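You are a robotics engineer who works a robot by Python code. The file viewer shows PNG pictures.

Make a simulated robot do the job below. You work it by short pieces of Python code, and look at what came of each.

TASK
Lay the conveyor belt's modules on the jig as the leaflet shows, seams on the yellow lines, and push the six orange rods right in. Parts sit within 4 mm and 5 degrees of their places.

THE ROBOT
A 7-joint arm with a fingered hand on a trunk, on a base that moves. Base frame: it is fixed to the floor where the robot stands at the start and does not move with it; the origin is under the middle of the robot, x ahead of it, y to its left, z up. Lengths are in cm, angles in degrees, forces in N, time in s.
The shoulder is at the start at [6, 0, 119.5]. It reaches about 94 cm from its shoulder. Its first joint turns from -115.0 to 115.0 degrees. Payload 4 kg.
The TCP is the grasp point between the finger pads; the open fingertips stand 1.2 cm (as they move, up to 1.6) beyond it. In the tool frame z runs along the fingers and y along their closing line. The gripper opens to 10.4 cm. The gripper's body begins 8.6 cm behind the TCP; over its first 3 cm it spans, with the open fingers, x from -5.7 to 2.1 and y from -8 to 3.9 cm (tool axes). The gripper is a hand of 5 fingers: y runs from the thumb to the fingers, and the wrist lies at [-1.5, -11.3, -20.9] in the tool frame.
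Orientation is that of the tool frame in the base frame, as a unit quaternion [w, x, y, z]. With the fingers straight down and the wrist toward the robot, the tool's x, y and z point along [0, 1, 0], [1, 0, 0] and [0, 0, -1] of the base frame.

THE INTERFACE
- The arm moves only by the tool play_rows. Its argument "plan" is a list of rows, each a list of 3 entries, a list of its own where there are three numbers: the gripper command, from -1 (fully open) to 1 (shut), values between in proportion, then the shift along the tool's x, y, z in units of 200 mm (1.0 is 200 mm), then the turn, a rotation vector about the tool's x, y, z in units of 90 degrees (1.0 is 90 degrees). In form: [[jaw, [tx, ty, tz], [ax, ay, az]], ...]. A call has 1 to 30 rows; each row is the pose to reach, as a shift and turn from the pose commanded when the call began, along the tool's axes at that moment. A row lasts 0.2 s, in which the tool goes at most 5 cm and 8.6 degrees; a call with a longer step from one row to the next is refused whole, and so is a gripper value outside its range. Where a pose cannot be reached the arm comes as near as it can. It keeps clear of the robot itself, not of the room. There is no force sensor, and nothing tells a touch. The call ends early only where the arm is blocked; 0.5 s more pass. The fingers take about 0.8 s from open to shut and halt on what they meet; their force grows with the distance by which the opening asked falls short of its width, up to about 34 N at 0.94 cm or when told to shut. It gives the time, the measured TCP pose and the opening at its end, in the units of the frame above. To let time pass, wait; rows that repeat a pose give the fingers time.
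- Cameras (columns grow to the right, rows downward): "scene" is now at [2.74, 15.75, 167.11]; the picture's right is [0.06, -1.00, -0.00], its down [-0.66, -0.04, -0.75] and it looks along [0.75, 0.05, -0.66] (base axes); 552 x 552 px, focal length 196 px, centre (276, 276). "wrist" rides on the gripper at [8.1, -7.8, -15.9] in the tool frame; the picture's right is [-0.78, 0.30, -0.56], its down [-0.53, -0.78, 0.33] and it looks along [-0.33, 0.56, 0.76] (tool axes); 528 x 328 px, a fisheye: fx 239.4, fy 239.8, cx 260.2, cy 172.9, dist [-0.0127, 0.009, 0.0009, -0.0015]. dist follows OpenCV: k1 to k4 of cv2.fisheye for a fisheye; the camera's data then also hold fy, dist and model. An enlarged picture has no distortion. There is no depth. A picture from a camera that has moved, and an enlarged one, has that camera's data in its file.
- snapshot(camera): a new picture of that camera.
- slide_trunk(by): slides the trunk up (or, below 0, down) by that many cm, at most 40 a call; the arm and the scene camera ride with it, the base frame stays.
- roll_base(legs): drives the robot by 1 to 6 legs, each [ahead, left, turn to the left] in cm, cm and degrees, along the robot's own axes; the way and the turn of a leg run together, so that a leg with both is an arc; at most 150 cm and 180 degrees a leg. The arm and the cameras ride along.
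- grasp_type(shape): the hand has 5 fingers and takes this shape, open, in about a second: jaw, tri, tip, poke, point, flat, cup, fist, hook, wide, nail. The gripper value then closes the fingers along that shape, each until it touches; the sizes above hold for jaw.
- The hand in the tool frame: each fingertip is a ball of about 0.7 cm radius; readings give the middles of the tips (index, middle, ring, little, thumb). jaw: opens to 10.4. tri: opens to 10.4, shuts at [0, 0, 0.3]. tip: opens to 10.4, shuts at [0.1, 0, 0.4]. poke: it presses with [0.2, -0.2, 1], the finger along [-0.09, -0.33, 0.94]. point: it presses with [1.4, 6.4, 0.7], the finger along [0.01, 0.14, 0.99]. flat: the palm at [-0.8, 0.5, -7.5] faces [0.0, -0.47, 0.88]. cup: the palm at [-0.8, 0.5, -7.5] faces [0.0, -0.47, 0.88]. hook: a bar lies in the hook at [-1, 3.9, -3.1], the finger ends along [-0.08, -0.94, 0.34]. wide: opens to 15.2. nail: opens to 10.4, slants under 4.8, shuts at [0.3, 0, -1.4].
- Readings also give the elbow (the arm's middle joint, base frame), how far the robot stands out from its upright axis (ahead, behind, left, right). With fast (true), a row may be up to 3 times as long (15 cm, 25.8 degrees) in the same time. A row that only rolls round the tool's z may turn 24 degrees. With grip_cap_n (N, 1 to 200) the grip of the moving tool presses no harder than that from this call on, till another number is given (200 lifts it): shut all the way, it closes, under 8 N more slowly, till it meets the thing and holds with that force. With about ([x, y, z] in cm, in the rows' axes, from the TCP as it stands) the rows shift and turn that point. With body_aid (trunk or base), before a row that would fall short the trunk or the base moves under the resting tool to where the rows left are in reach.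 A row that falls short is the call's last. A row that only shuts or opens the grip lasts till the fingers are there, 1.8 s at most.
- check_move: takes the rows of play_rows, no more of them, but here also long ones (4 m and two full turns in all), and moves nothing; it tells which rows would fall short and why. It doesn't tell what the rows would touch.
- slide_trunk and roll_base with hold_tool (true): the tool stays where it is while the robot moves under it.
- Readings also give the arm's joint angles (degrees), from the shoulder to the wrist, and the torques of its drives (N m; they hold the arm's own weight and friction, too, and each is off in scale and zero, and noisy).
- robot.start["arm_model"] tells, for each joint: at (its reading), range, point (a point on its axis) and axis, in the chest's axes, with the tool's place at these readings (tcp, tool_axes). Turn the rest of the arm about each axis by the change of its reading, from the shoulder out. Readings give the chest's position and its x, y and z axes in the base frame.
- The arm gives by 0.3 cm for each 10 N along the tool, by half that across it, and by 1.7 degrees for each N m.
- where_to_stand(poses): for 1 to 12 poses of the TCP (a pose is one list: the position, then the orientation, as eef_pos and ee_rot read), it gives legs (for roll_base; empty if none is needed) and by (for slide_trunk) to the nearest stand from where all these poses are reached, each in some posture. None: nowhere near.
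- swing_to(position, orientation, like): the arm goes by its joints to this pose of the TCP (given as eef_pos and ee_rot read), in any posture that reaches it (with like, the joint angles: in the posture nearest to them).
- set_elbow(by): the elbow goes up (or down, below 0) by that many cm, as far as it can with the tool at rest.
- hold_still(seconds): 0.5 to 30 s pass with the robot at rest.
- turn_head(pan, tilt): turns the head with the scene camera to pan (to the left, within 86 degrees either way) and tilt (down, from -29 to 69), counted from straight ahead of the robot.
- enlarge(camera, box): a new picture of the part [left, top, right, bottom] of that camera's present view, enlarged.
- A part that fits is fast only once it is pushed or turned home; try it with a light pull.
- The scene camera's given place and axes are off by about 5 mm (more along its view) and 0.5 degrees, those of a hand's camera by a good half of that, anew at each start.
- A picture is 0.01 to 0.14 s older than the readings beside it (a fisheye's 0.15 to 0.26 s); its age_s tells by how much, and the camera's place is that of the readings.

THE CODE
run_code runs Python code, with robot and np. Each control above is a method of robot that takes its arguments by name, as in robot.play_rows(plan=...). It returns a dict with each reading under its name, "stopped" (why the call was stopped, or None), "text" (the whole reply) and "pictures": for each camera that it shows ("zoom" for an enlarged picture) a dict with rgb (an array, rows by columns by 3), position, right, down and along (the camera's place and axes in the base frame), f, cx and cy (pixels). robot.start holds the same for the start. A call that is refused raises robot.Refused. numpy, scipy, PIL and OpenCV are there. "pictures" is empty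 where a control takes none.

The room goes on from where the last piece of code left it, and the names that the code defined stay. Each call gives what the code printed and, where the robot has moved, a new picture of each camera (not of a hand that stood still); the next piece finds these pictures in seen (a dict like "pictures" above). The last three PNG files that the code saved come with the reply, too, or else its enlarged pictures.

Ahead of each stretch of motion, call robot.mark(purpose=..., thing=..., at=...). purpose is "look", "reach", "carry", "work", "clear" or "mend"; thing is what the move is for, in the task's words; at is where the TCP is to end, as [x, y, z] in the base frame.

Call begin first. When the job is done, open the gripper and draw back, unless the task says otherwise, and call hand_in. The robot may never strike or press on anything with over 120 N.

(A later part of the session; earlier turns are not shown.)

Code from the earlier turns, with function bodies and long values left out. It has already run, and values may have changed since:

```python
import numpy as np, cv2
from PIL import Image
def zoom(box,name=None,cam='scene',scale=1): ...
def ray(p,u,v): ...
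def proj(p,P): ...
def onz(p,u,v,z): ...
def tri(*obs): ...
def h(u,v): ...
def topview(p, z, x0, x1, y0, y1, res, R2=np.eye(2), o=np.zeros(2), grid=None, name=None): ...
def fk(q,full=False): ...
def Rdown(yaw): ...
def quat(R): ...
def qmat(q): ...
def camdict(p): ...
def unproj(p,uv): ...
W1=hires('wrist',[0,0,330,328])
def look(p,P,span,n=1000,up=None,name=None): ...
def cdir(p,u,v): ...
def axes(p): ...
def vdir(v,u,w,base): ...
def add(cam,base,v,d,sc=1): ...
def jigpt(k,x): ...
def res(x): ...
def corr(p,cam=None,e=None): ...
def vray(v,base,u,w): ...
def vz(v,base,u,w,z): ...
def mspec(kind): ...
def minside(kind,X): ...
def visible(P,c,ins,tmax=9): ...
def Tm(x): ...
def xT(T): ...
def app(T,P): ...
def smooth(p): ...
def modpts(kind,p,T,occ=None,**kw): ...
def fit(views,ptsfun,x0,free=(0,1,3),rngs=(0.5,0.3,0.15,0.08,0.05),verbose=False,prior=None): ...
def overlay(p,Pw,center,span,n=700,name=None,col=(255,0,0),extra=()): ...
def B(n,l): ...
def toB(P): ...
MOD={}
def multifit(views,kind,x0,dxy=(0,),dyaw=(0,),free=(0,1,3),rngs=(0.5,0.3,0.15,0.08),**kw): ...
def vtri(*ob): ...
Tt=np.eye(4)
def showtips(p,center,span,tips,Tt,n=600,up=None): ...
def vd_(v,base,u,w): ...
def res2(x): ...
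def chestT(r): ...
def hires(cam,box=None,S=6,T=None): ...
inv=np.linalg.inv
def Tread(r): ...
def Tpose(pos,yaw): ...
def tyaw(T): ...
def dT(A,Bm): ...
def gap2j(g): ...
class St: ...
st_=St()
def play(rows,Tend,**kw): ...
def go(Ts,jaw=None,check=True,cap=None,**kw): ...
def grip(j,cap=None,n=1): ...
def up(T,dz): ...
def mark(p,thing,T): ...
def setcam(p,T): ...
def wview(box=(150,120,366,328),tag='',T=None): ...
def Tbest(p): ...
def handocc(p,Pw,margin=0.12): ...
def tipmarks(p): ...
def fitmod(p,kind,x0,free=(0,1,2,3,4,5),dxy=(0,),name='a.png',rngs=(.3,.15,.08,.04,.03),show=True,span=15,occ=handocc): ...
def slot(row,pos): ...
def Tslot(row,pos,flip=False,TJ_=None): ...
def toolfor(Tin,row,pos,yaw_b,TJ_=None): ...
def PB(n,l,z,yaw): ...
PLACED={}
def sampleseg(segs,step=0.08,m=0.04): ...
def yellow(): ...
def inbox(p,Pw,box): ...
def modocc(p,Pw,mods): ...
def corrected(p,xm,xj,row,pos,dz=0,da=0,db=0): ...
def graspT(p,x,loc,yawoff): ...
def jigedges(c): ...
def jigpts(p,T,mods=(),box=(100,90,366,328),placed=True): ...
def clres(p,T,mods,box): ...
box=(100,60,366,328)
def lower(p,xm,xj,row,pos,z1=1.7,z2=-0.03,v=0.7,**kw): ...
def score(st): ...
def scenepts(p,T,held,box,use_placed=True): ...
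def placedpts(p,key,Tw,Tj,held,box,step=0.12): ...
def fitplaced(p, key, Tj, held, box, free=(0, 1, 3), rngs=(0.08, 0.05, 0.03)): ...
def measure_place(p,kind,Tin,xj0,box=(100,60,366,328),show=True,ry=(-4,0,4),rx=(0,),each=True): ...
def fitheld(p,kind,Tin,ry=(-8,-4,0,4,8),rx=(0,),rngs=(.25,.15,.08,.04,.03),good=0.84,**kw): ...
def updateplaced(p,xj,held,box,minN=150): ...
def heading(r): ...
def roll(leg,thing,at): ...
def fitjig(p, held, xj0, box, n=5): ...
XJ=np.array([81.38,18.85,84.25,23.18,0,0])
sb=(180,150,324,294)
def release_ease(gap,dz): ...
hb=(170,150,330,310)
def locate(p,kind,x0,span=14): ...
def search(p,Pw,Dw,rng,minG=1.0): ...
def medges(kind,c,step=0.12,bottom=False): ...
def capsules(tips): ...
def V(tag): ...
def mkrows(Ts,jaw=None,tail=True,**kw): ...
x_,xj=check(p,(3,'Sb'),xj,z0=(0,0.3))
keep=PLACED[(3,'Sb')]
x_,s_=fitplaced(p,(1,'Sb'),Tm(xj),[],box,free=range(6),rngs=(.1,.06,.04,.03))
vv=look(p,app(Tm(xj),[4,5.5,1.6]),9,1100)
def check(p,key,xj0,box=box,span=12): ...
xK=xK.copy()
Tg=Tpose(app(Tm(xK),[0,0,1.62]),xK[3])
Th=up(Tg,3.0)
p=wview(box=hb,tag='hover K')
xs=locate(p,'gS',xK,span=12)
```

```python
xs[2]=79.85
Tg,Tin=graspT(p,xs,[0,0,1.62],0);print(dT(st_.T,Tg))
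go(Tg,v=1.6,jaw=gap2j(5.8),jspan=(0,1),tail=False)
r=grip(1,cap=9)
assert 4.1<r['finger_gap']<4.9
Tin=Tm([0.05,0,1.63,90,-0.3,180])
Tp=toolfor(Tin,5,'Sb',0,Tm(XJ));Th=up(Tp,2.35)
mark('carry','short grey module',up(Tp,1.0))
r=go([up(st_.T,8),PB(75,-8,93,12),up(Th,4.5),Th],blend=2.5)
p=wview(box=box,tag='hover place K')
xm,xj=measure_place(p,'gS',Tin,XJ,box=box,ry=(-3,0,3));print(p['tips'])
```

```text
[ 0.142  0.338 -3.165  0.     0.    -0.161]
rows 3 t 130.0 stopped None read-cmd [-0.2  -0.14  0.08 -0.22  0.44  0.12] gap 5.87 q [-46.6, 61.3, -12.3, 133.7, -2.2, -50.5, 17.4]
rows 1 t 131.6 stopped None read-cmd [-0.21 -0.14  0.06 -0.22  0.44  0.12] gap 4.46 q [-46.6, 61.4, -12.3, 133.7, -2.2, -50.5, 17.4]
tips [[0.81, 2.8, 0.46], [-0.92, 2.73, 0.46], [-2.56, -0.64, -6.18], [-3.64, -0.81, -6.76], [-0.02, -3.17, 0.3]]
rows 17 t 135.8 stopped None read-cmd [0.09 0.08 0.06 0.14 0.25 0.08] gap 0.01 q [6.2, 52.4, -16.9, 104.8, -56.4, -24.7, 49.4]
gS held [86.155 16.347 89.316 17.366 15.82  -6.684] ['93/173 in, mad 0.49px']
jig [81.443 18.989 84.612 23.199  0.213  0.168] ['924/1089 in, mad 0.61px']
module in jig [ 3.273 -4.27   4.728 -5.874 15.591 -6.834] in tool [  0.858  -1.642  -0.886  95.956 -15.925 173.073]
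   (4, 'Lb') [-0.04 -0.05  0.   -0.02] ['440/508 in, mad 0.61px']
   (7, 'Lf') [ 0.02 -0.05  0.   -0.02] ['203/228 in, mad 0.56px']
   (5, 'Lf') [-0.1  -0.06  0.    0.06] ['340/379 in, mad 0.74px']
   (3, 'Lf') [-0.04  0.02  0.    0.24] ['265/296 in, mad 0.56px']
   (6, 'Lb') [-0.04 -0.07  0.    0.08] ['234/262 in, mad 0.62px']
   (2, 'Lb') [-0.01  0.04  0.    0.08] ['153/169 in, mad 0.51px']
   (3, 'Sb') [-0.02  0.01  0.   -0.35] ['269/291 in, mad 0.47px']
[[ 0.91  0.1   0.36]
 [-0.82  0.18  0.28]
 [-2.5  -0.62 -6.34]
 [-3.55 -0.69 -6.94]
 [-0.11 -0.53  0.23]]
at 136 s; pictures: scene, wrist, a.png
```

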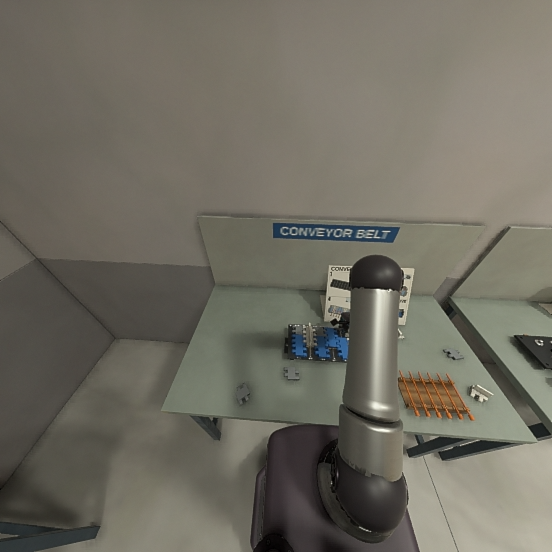

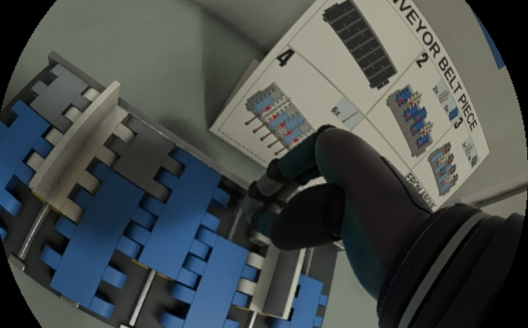

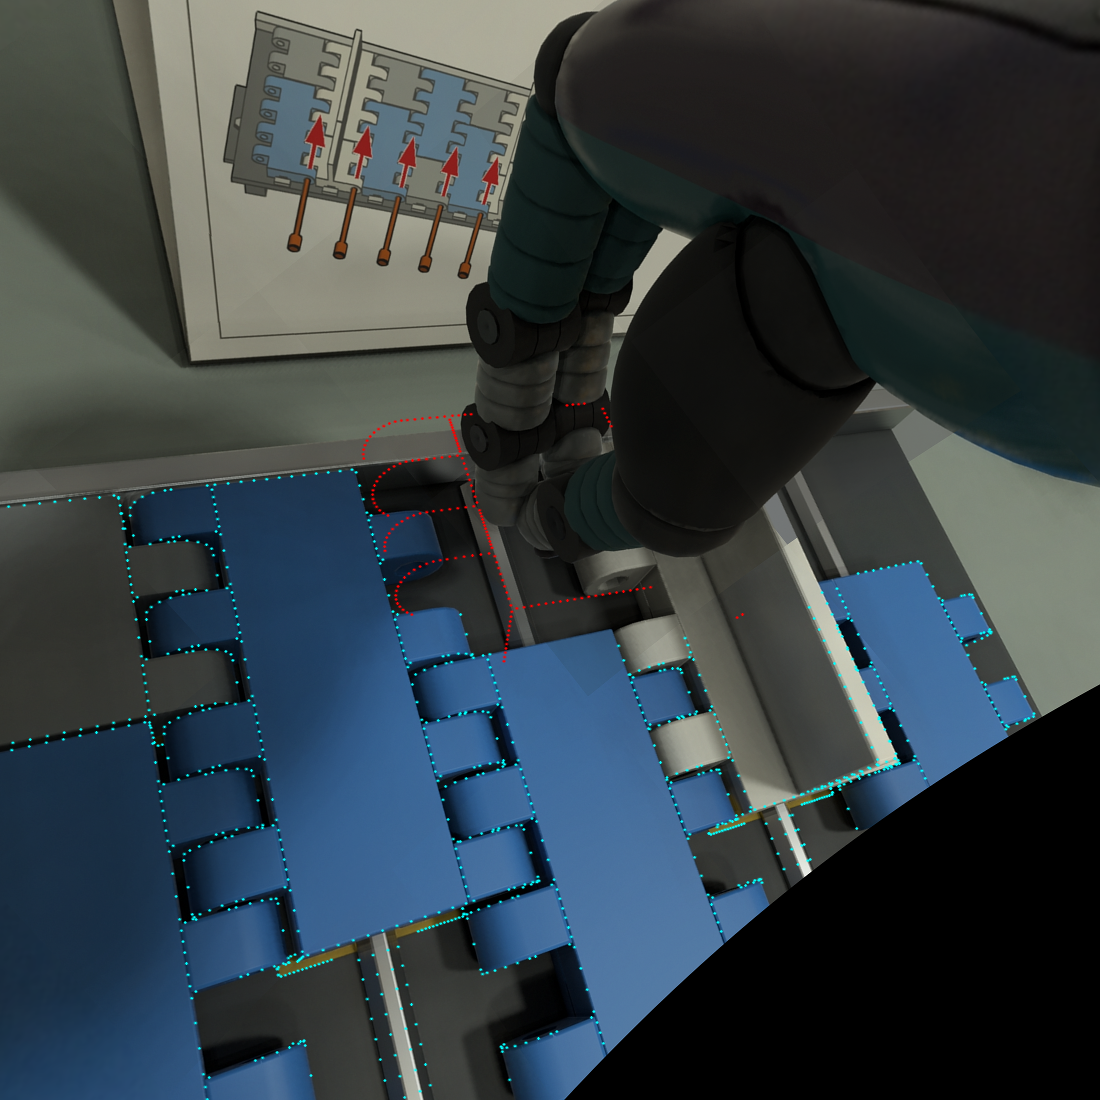

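```python
updateplaced(p,xj,[],box)
S3=hires('scene',[230,350,318,410]);S3c=corr(S3)
P=onz(S3c,291*6,373*6,81.5);print(toB(P))
look(S3c,P,14,900,name='b.png')
xk,s_=multifit([S3c],'gS',[P[0],P[1],79.9,23.4],dxy=(-.4,0,.4),dyaw=(-15,-5,5,15),rngs=(.4,.25,.15,.08));print(toB(xk[:3]),xk[3]-23.4,s_)
overlay(S3c,app(Tm(xk),modpts('gS',S3c,Tm(xk))[0]),P,14,900,'a.png');
```

```text
[68.944  3.158 81.5  ]
[69.011  2.97  79.9  ] 3.8200094560558 ['328/340 in, mad 0.32px']
at 136 s; pictures: b.png, a.png
```

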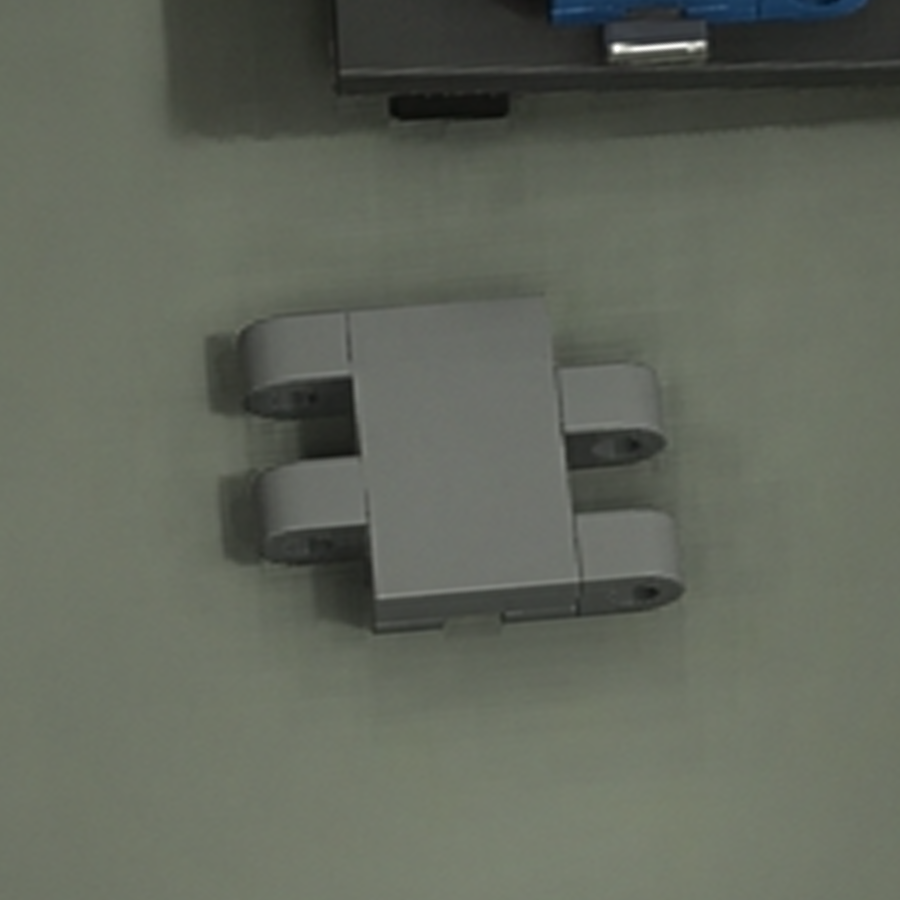

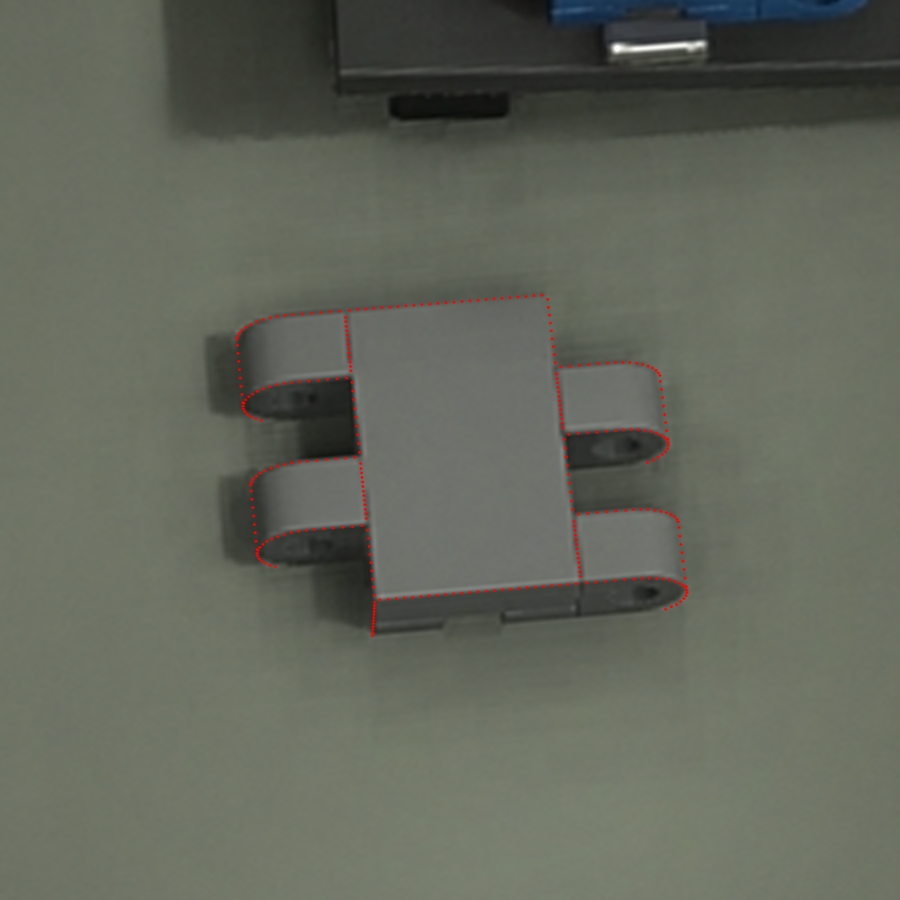

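```python
def toolplane(v,x0,name,ylim=(-8,9),zlim=(-9,2),res=0.015):
    ys=np.arange(*ylim,res);zs=np.arange(*zlim,res);Y,Z=np.meshgrid(ys,zs)
    P=app(v['Tt'],np.stack([np.full_like(Y,x0),Y,Z],-1));uv=proj(v,P).astype(np.float32)
    im=np.ascontiguousarray(np.clip(cv2.remap(v['rgb'],uv[...,0],uv[...,1],cv2.INTER_LINEAR)*2.0,0,255).astype(np.uint8))
    for y in range(ylim[0],ylim[1]):
        c=int((y-ylim[0])/res);cv2.line(im,(c,0),(c,im.shape[0]),(255,255,0),1);cv2.putText(im,str(y),(c+2,12),0,.45,(255,0,0),1)
    for z in range(zlim[0],zlim[1]):
        c=int((z-zlim[0])/res);cv2.line(im,(0,c),(im.shape[1],c),(255,255,0),1);cv2.putText(im,str(z),(2,c-2),0,.45,(255,0,0),1)
    Image.fromarray(im).save(name)
toolplane(V('rel L'),1.65,'a.png');toolplane(V('down L'),1.65,'b.png');toolplane(p,1.65,'c.png')
print(V('rel L')['tips'][[0,4]],V('down L')['tips'][[0,4]])
print('jig front',toB(app(Tm(xj),[-8.27,20,0])),toB(app(Tm(xj),[-7.5,16.6,1.6])))
```

```text
[[ 0.86  3.61  0.38]
 [-0.01 -3.74  0.26]] [[ 0.95  2.95  0.39]
 [ 0.09 -3.13  0.33]]
jig front [74.086  5.111 84.701] [74.85   1.704 86.288]
at 136 s; pictures: a.png, b.png, c.png
```

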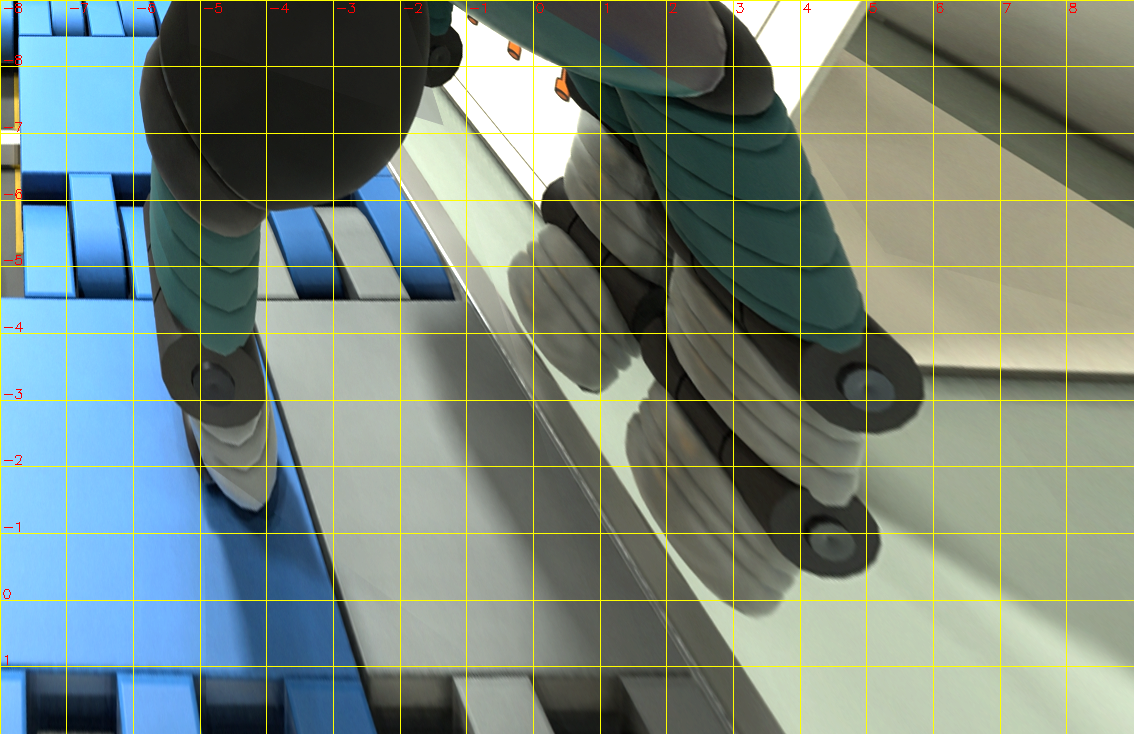

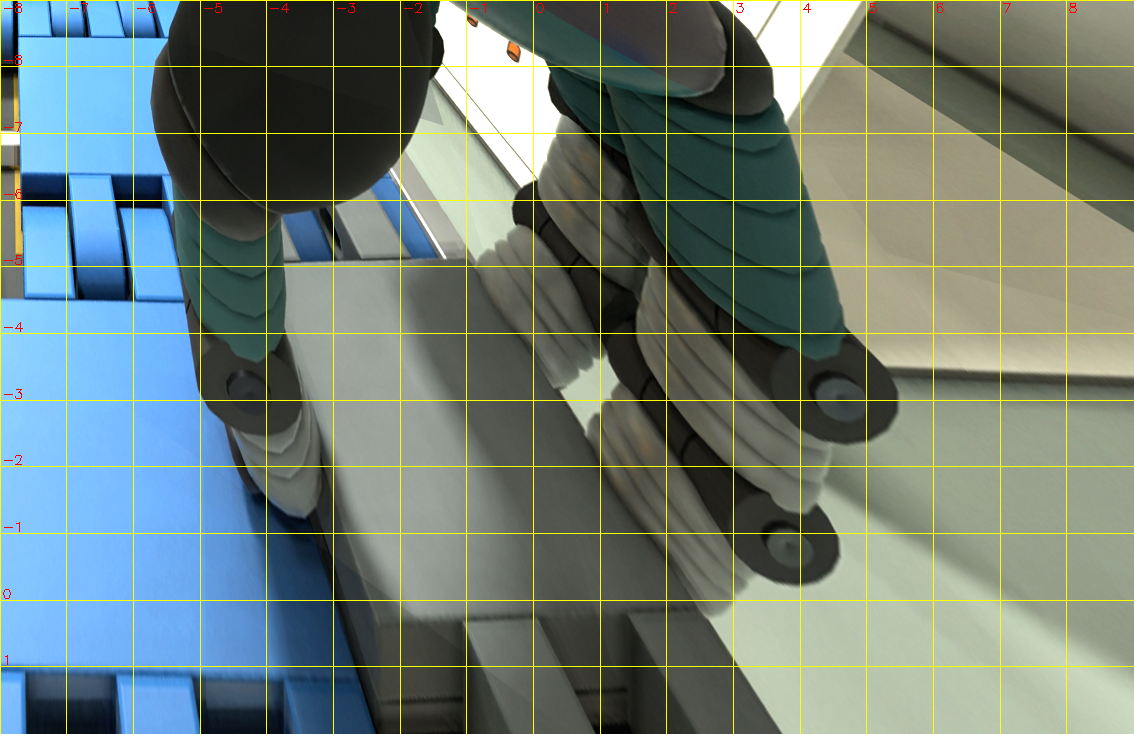

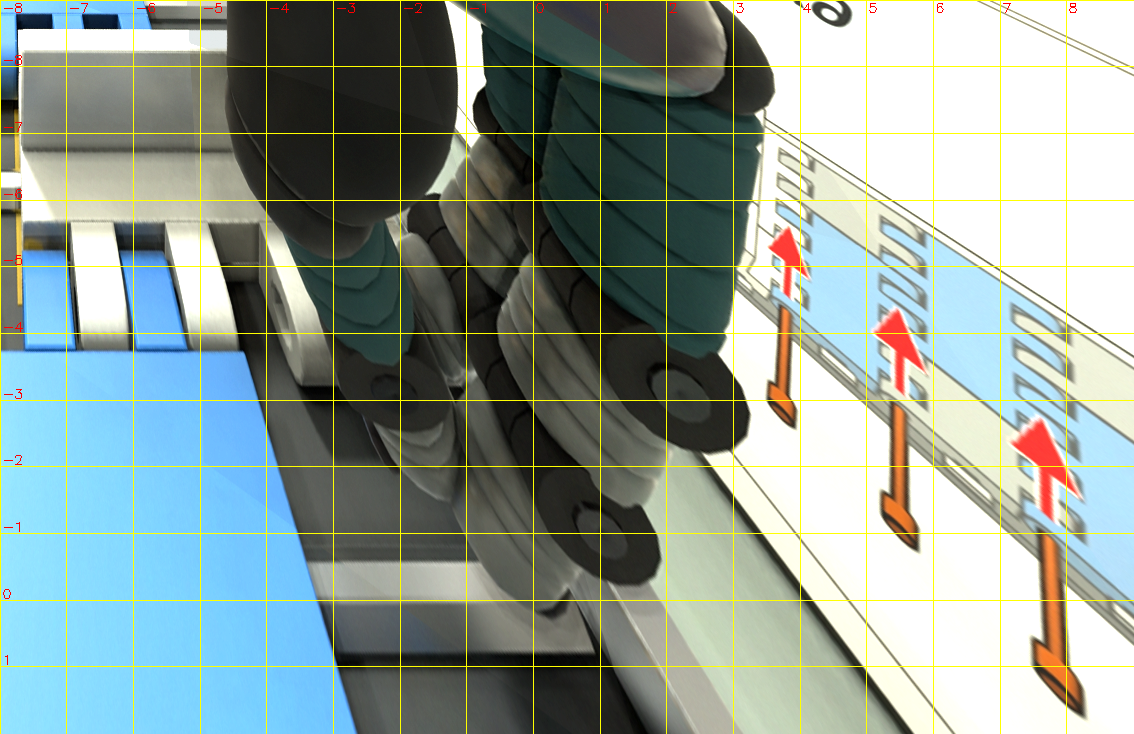

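```python
toolplane(setcam(W1,Tt),1.4,'a.png');toolplane(setcam(V('hover D'),V('hover D')['Tt']),1.65,'b.png')
```

```text
at 136 s; pictures: a.png, b.png
```

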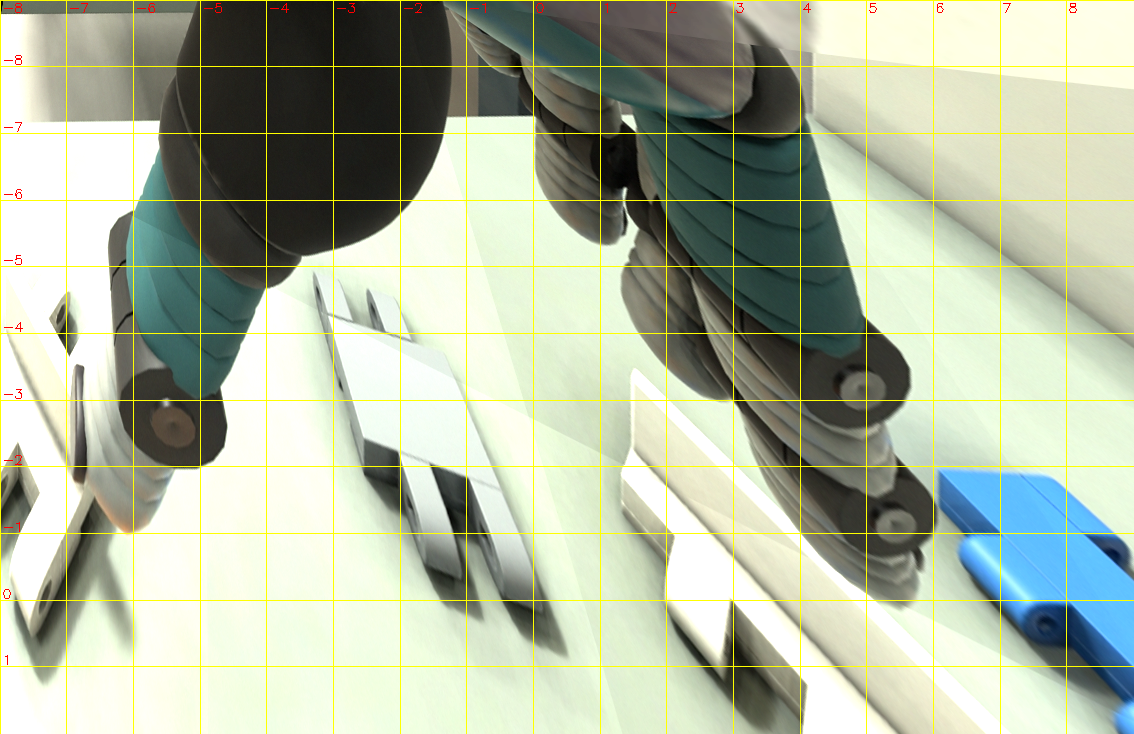

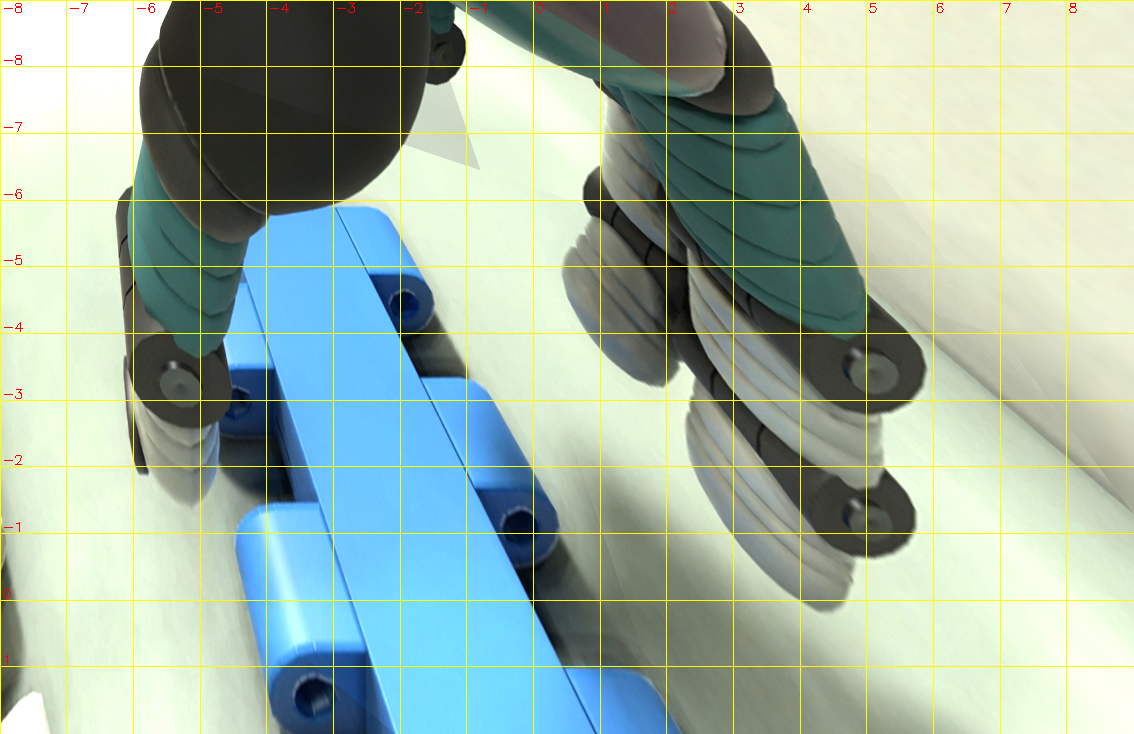

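```python
xk[2]=79.92
Tg=Tpose(app(Tm(xk),[-1.8,0,1.5]),xk[3]);Th=up(Tg,3.0)
mark('mend','short grey module',Tg)
go([up(st_.T,4.5),PB(70,-1,93,3),PB(66.8,2.8,89.5,3.8),Th],jaw=gap2j(9.2),blend=2.5,jspan=(0.25,0.7))
p=wview(box=(150,110,340,310),tag='hover K2')
xs=locate(p,'gS',xk,span=16);print(p['tips'])
```

```text
rows 15 t 139.4 stopped None read-cmd [-0.1  -0.05  0.12  0.24  0.39 -0.05] gap 9.42 q [-45.9, 57.5, -21.1, 137.9, 3.8, -44.8, 32.6]
gS [62.089 30.269 79.845 26.88   0.     0.   ] ['279/336 in, mad 0.46px'] in tool [  0.121   1.876   4.628  90.288   0.241 179.61 ]
[[ 0.88  5.32  0.36]
 [-0.92  5.16  0.41]
 [-2.54 -0.77 -5.49]
 [-3.71 -0.85 -6.24]
 [ 0.02 -5.43  0.31]]
at 139 s; pictures: scene, wrist, a.png
```

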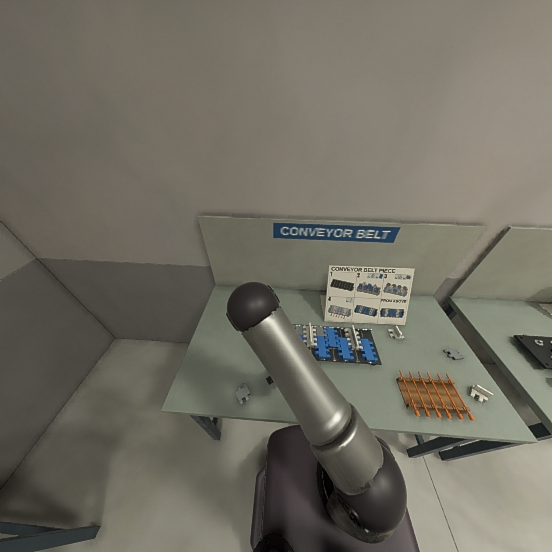

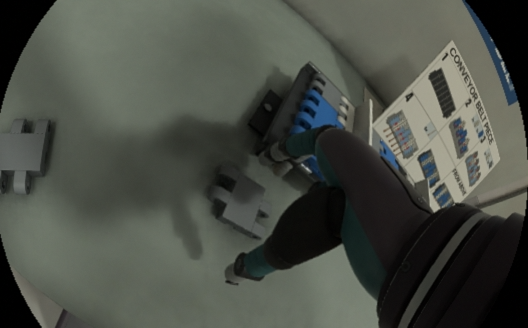

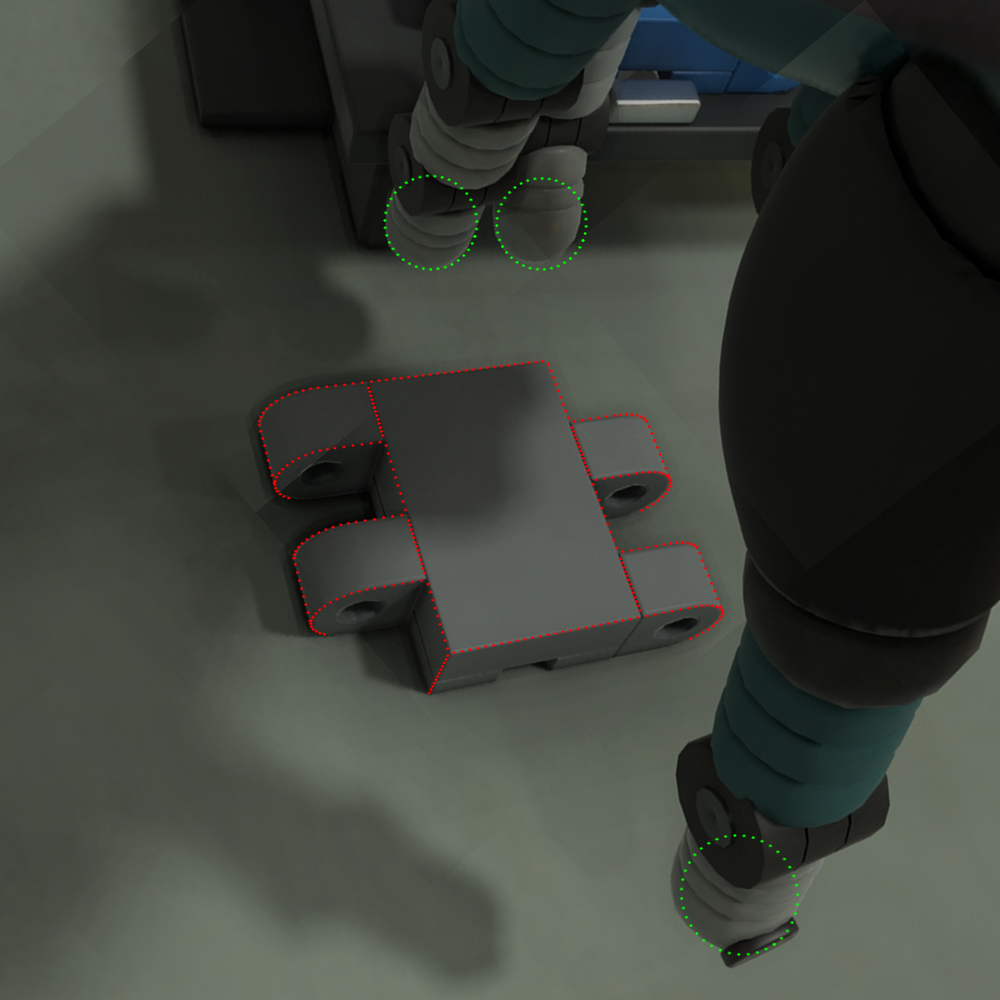

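```python
Tg,Tin=graspT(p,xs,[-1.7,0,1.45],0);print(dT(st_.T,Tg))
go(Tg,v=1.4,tail=False)
play([[gap2j(g),[0,0,0],[0,0,0]] for g in(8.2,7.2,6.2,5.3)],st_.T,grip_cap_n=9)
r=grip(1,cap=9)
def gripcheck(tag,kind,Tin):
    p=wview(box=sb,tag=tag)
    xs=fitheld(p,kind,Tin,ry=(0,));Tin=inv(p['Tt'])@Tm(xs);print('in tool',xT(Tin),p['tips'][[0,1,4]])
    overlay(p,app(Tm(xs),modpts(kind,p,Tm(xs),occ=handocc)[0]),xs[:3]+[0,0,1.5],12,800,'a.png',extra=[(tipmarks(p),(0,255,0))]);return Tin
ft=np.array(r['fingertips']);yc=((ft[0,1]+ft[1,1])/2+ft[4,1])/2+0.08
Tin=gripcheck('grip K2','gS',Tm([0,yc,1.48,90,0,180]))
```

```text
[ 0.065  0.215 -3.185  0.     0.    -0.315]
rows 3 t 140.5 stopped None read-cmd [-0.24 -0.21  0.22  0.23 -0.28  0.26] gap 9.33 q [-46.4, 64.9, -19.7, 134.8, 6.2, -48.7, 34.0]
rows 4 t 143.0 stopped None read-cmd [-0.07 -0.19  0.19  0.18  0.29  0.32] gap 5.24 q [-45.9, 64.6, -19.8, 134.4, 5.4, -47.9, 34.1]
rows 1 t 144.6 stopped None read-cmd [-0.07 -0.19  0.18  0.18  0.29  0.32] gap 4.33 q [-45.9, 64.6, -19.8, 134.4, 5.4, -47.9, 34.1]
tips [[0.92, 2.91, 0.45], [-0.91, 2.92, 0.41], [-2.47, -0.63, -6.2], [-3.66, -0.79, -6.83], [-0.03, -3.02, 0.35]]
gS held [60.601 29.544 79.943 25.296  0.064  0.89 ] ['203/225 in, mad 0.46px']
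in tool [   0.084    0.07     1.38    91.932    0.124 -179.397] [[ 0.92  2.91  0.45]
 [-0.91  2.92  0.41]
 [-0.03 -3.02  0.35]]
at 145 s; pictures: scene, wrist, a.png
```

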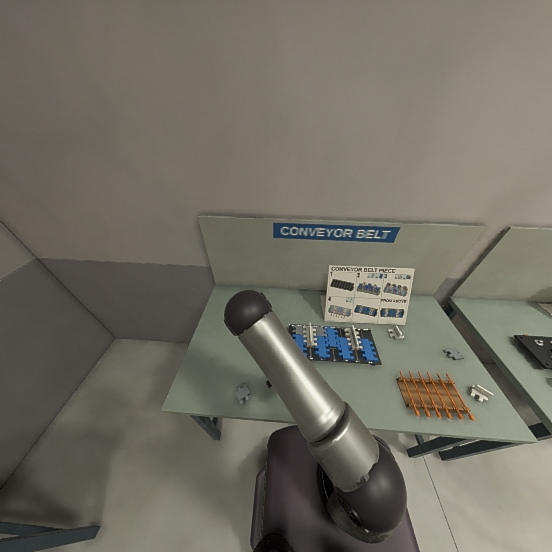

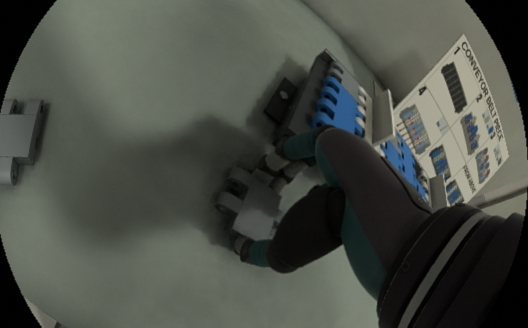

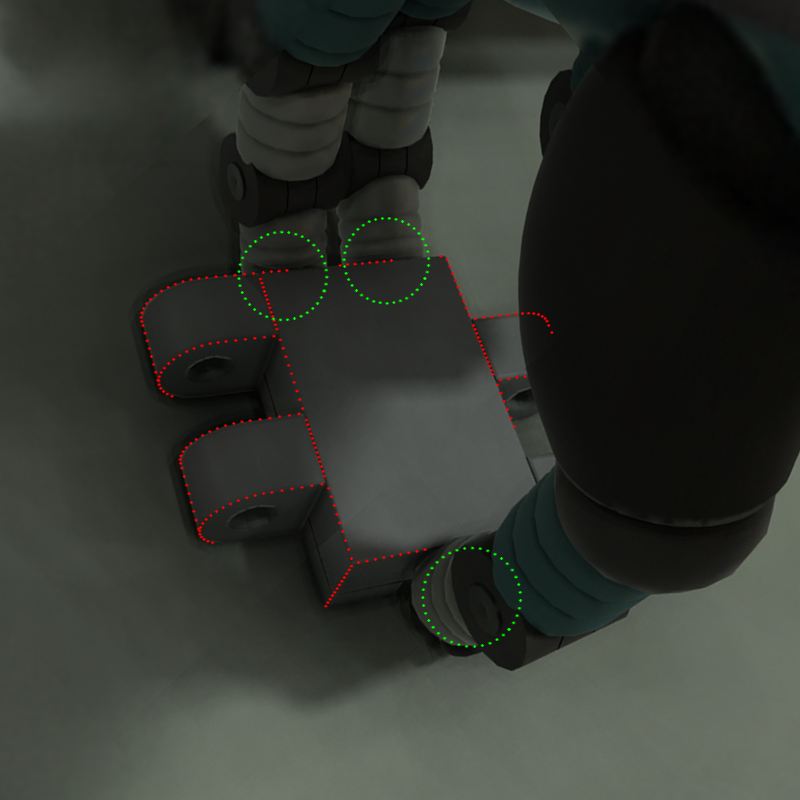

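```python
Tp=toolfor(Tin,5,'Sb',0,Tm(XJ));Th=up(Tp,2.35)
mark('carry','short grey module',up(Tp,1.3))
r=go([up(st_.T,9),PB(73,-8,92.5,3),up(Th,4.0),Th],blend=2.2,v=3.6,acc=1.2)
assert r['finger_gap']>4
p=wview(box=box,tag='hover place K')
xm,xj=measure_place(p,'gS',Tin,XJ,box=box,ry=(-3,0,3));print(p['tips'])
```

```text
rows 17 t 148.9 stopped None read-cmd [-0.04  0.05 -0.07  0.09  0.18  0.46] gap 4.36 q [4.2, 53.4, -19.6, 104.5, -58.6, -26.7, 50.9]
gS held [87.935 16.237 86.712 23.99   0.059  0.245] ['207/222 in, mad 0.53px']
jig [81.366 18.949 84.566 23.297  0.336  0.256] ['950/1053 in, mad 0.57px']
module in jig [ 4.948 -5.08   2.198  0.695 -0.274 -0.015] in tool [   0.066    0.08     1.402   91.586    0.195 -179.309]
   (4, 'Lb') [-0.04 -0.05  0.   -0.06] ['463/529 in, mad 0.58px']
   (7, 'Lf') [ 0.04 -0.05  0.   -0.3 ] ['152/163 in, mad 0.55px']
   (5, 'Lf') [-0.1  -0.06  0.    0.01] ['350/386 in, mad 0.62px']
   (3, 'Lf') [-0.04  0.03  0.    0.21] ['253/288 in, mad 0.46px']
   (6, 'Lb') [-0.05 -0.06  0.    0.13] ['170/206 in, mad 0.55px']
   (2, 'Lb') [-0.    0.04  0.    0.02] ['179/193 in, mad 0.51px']
   (3, 'Sb') [-0.02  0.01  0.   -0.33] ['275/291 in, mad 0.47px']
[[ 0.78  2.85  0.42]
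 [-0.91  2.92  0.41]
 [-2.43 -0.44 -6.59]
 [-3.68 -0.47 -7.11]
 [-0.03 -3.02  0.35]]
at 149 s; pictures: scene, wrist, a.png
```

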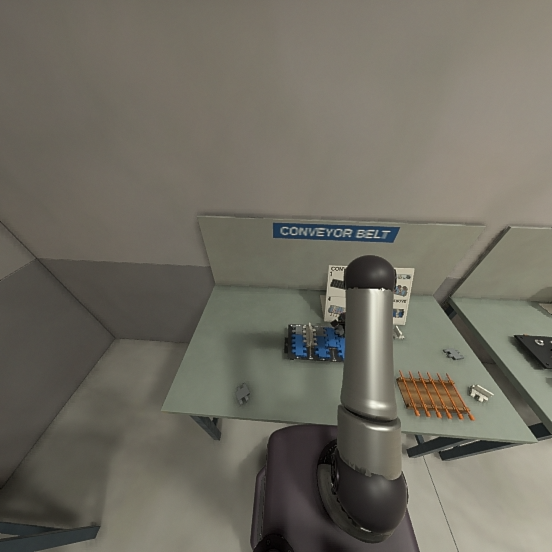

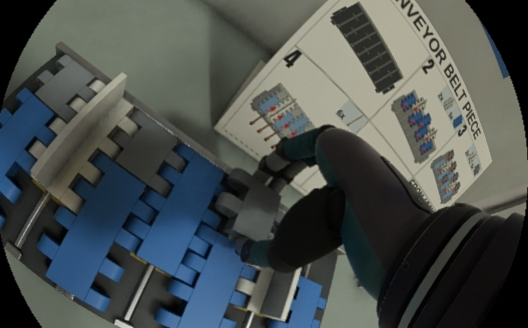

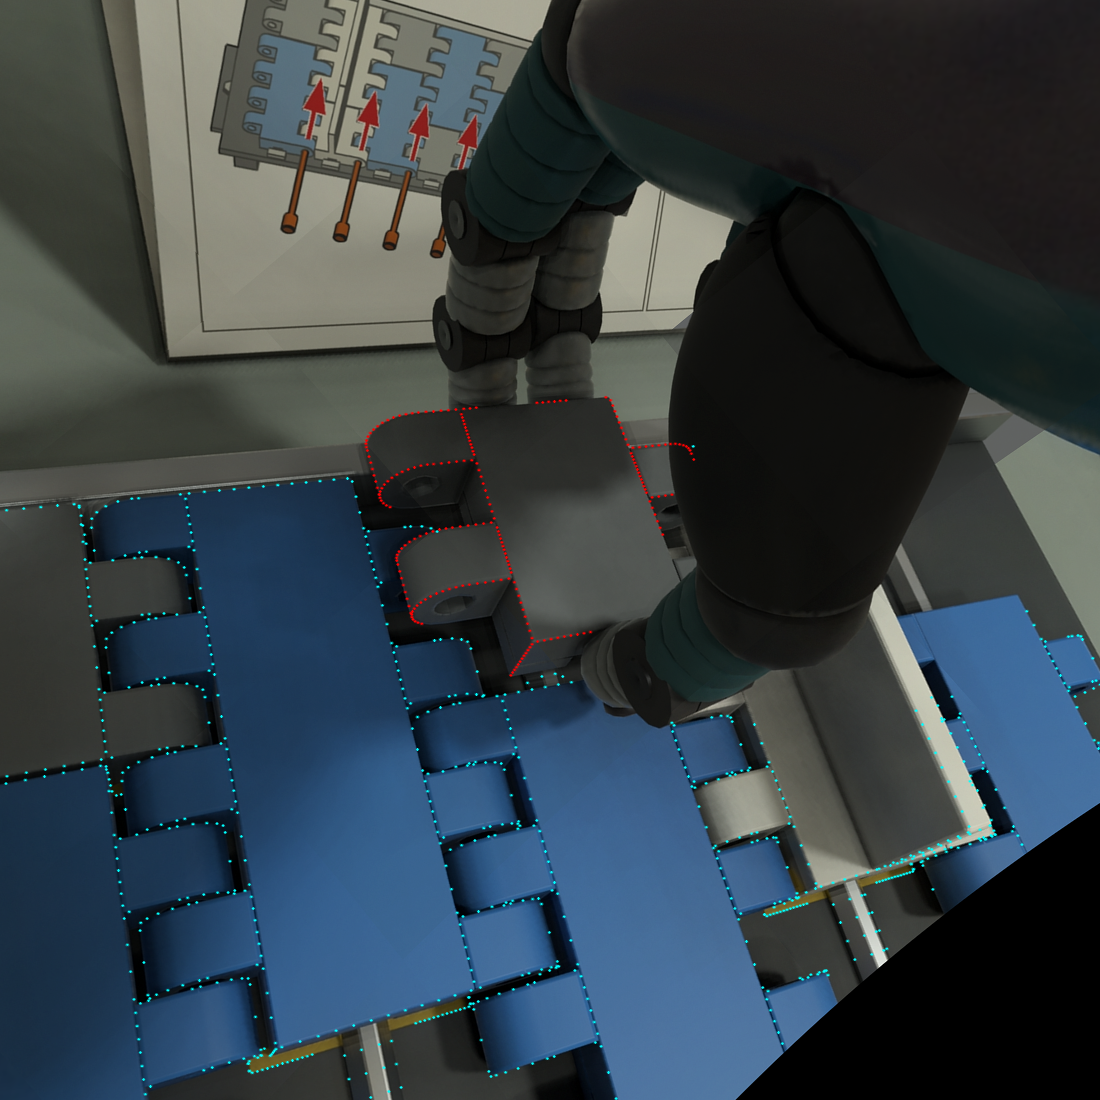

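```python
Tin=lower(p,xm,xj,5,'Sb',z1=1.85,z2=1.28,da=-0.05,db=-0.04,v=0.35)
p=wview(box=box,tag='down K')
xm,xj=measure_place(p,'gS',Tin,xj,box=box,ry=(0,),each=False)
```

```text
corr [-0.012  0.041 -0.918 -0.097  0.258 -0.694]
rows 5 t 150.1 stopped None read-cmd [-0.08  0.01 -0.01 -0.07  0.36  0.49] gap 4.36 q [4.0, 54.5, -19.5, 104.0, -57.6, -26.3, 50.7]
gS held [87.88  16.253 85.839 23.335  0.657  0.309] ['199/222 in, mad 0.52px']
jig [81.471 18.888 84.466 23.23   0.218  0.217] ['934/1047 in, mad 0.59px']
module in jig [ 4.845 -4.945  1.41   0.103  0.439  0.092] in tool [   0.074    0.068    1.387   91.571    0.102 -179.177]
at 150 s; pictures: scene, wrist, a.png
```

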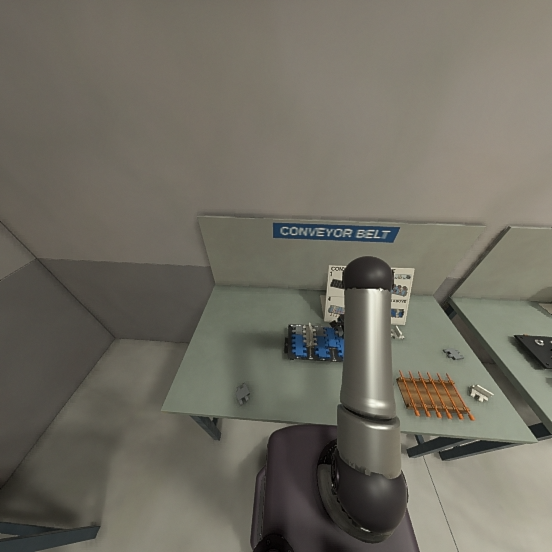

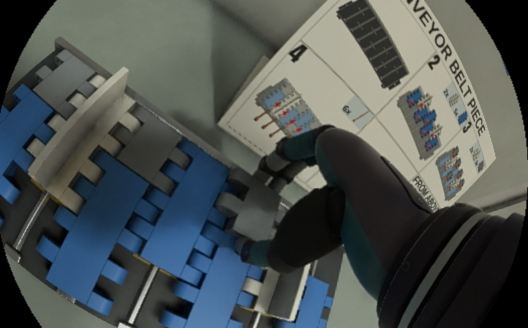

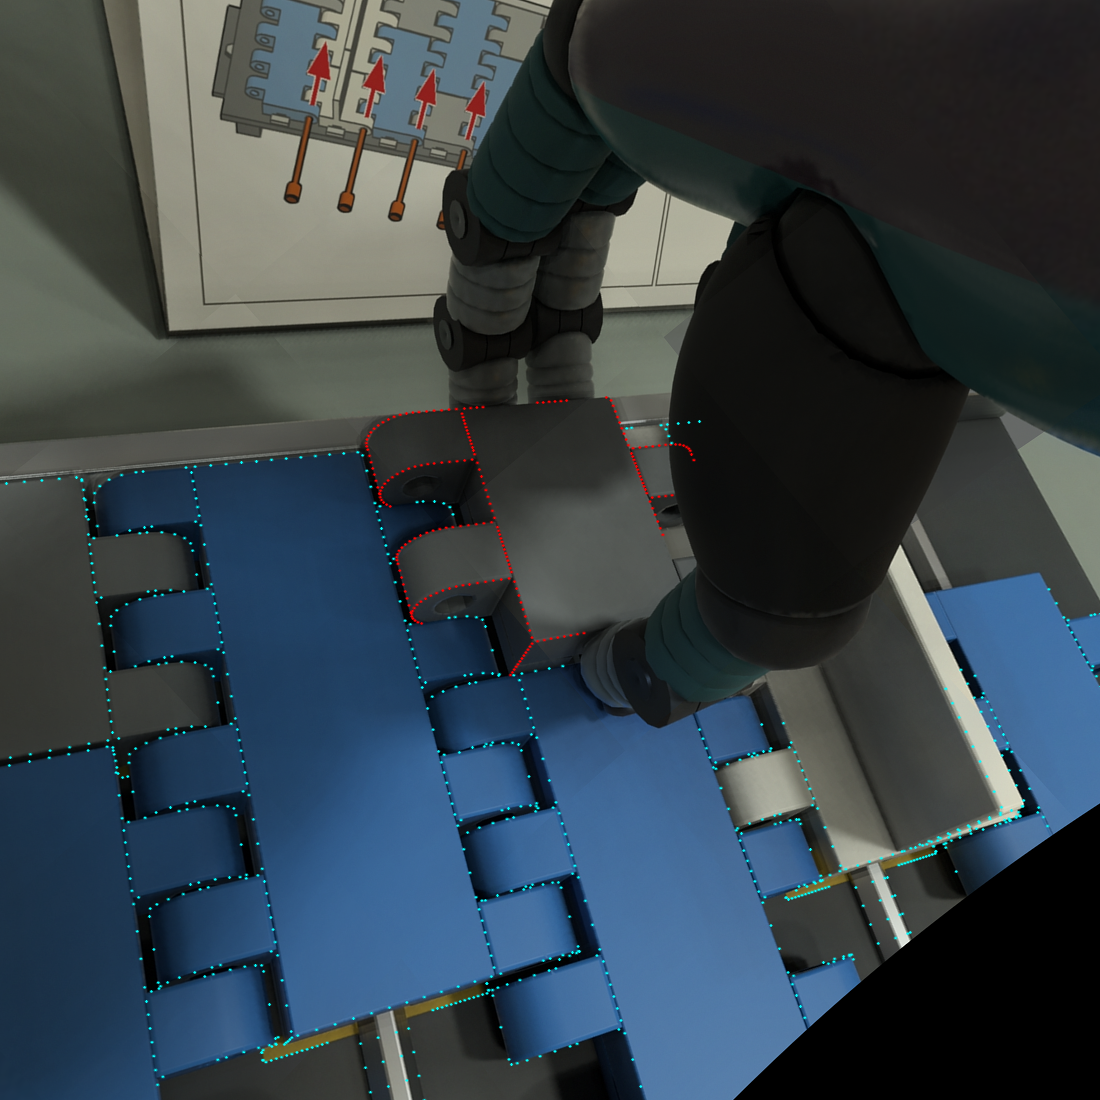

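```python
T2=corrected(p,xm,xj,5,'Sb',dz=1.33,da=-0.06,db=-0.04);print(dT(st_.T,T2))
go(T2,v=0.3,vend=0.3)
mark('clear','short grey module',up(st_.T,4))
r=grip(gap2j(5.7))
p=wview(box=box,tag='rel K')
PLACED[(5,'Sb')]=('gS',Tm([4.95,-5.04,0,0]))
x_,xj=check(p,(5,'Sb'),xj)
```

```text
[ 0.114 -0.053 -0.08   0.086 -0.44  -0.104]
rows 2 t 150.7 stopped None read-cmd [0.   0.15 0.11 0.07 0.51 0.02] gap 4.38 q [3.9, 54.7, -19.7, 104.0, -56.6, -26.5, 50.3]
rows 1 t 152.1 stopped None read-cmd [0.03 0.14 0.01 0.04 0.26 0.18] gap 5.73 q [3.8, 54.8, -19.8, 103.9, -56.2, -26.8, 50.0]
tips [[0.92, 3.52, 0.37], [-0.88, 3.58, 0.43], [-2.45, -0.68, -5.64], [-3.58, -0.79, -6.28], [0.01, -3.8, 0.31]]
jig [81.429 18.888 84.462 23.178  0.293  0.101] ['913/1036 in, mad 0.60px']
 z 0 [-0.11  0.01  0.    0.63] ['189/193 in, mad 0.35px']
 z 0.1 [-0.16  0.04  0.1   0.58] ['143/194 in, mad 0.62px']
 z 0.2 [-0.22  0.07  0.2   0.4 ] ['125/194 in, mad 0.68px']
 z 0.4 [-0.26  0.15  0.4   0.32] ['149/202 in, mad 0.47px']
at 152 s; pictures: scene, wrist, a.png
```

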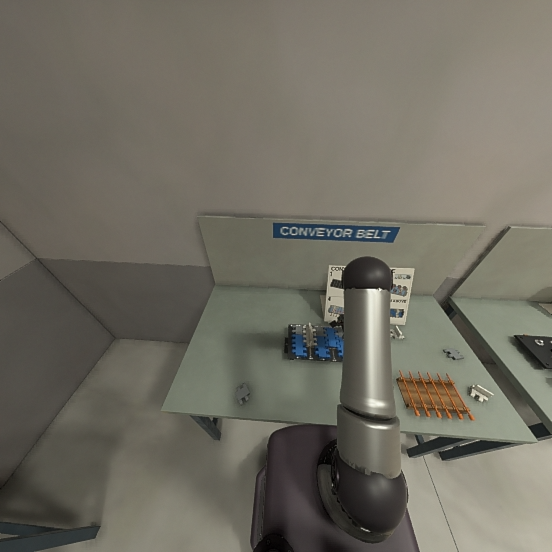

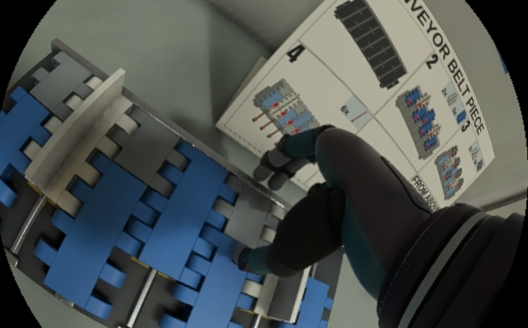

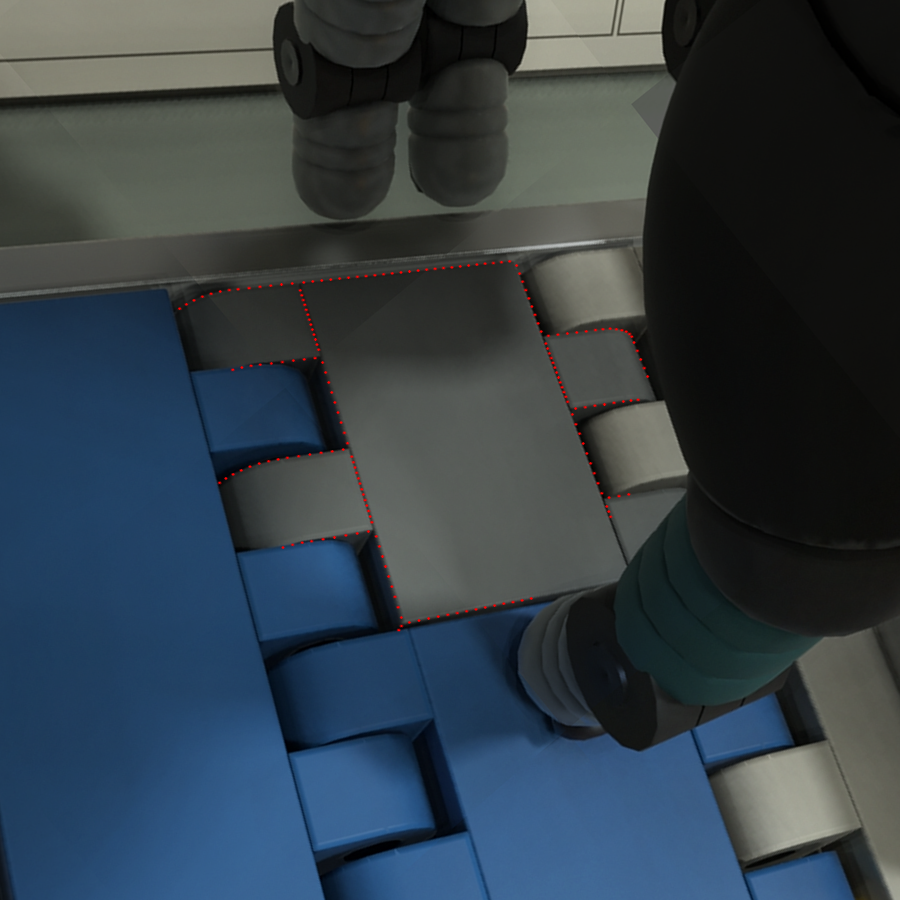

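```python
kind,xJ=MOD['J'];xJ=xJ.copy();xJ[2]=79.92;xJ[:2]+=B(-0.05,0.1)
Tg=Tpose(app(Tm(xJ),[0,0,1.5]),xJ[3]);Th=up(Tg,3.0)
mark('reach','short grey module',Tg)
go([up(st_.T,5.5),PB(72,-2,93,-25),PB(61,20,89,-50),up(Th,1.5),Th],jaw=gap2j(6.2),blend=2.5,jspan=(0.25,0.7))
p=wview(box=hb,tag='hover J')
xs=locate(p,'gS',xJ,span=12)
```

```text
rows 19 t 157.9 stopped None read-cmd [-0.17 -0.28  0.23 -0.23  0.4   0.33] gap 6.08 q [-90.6, 61.3, -28.4, 103.7, -7.2, 41.1, 130.7]
gS [ 46.269  44.144  79.884 -30.236   0.      0.   ] ['255/286 in, mad 0.46px'] in tool [   0.074    0.228    4.65    90.807    0.226 -179.601]
at 158 s; pictures: scene, wrist, a.png
```

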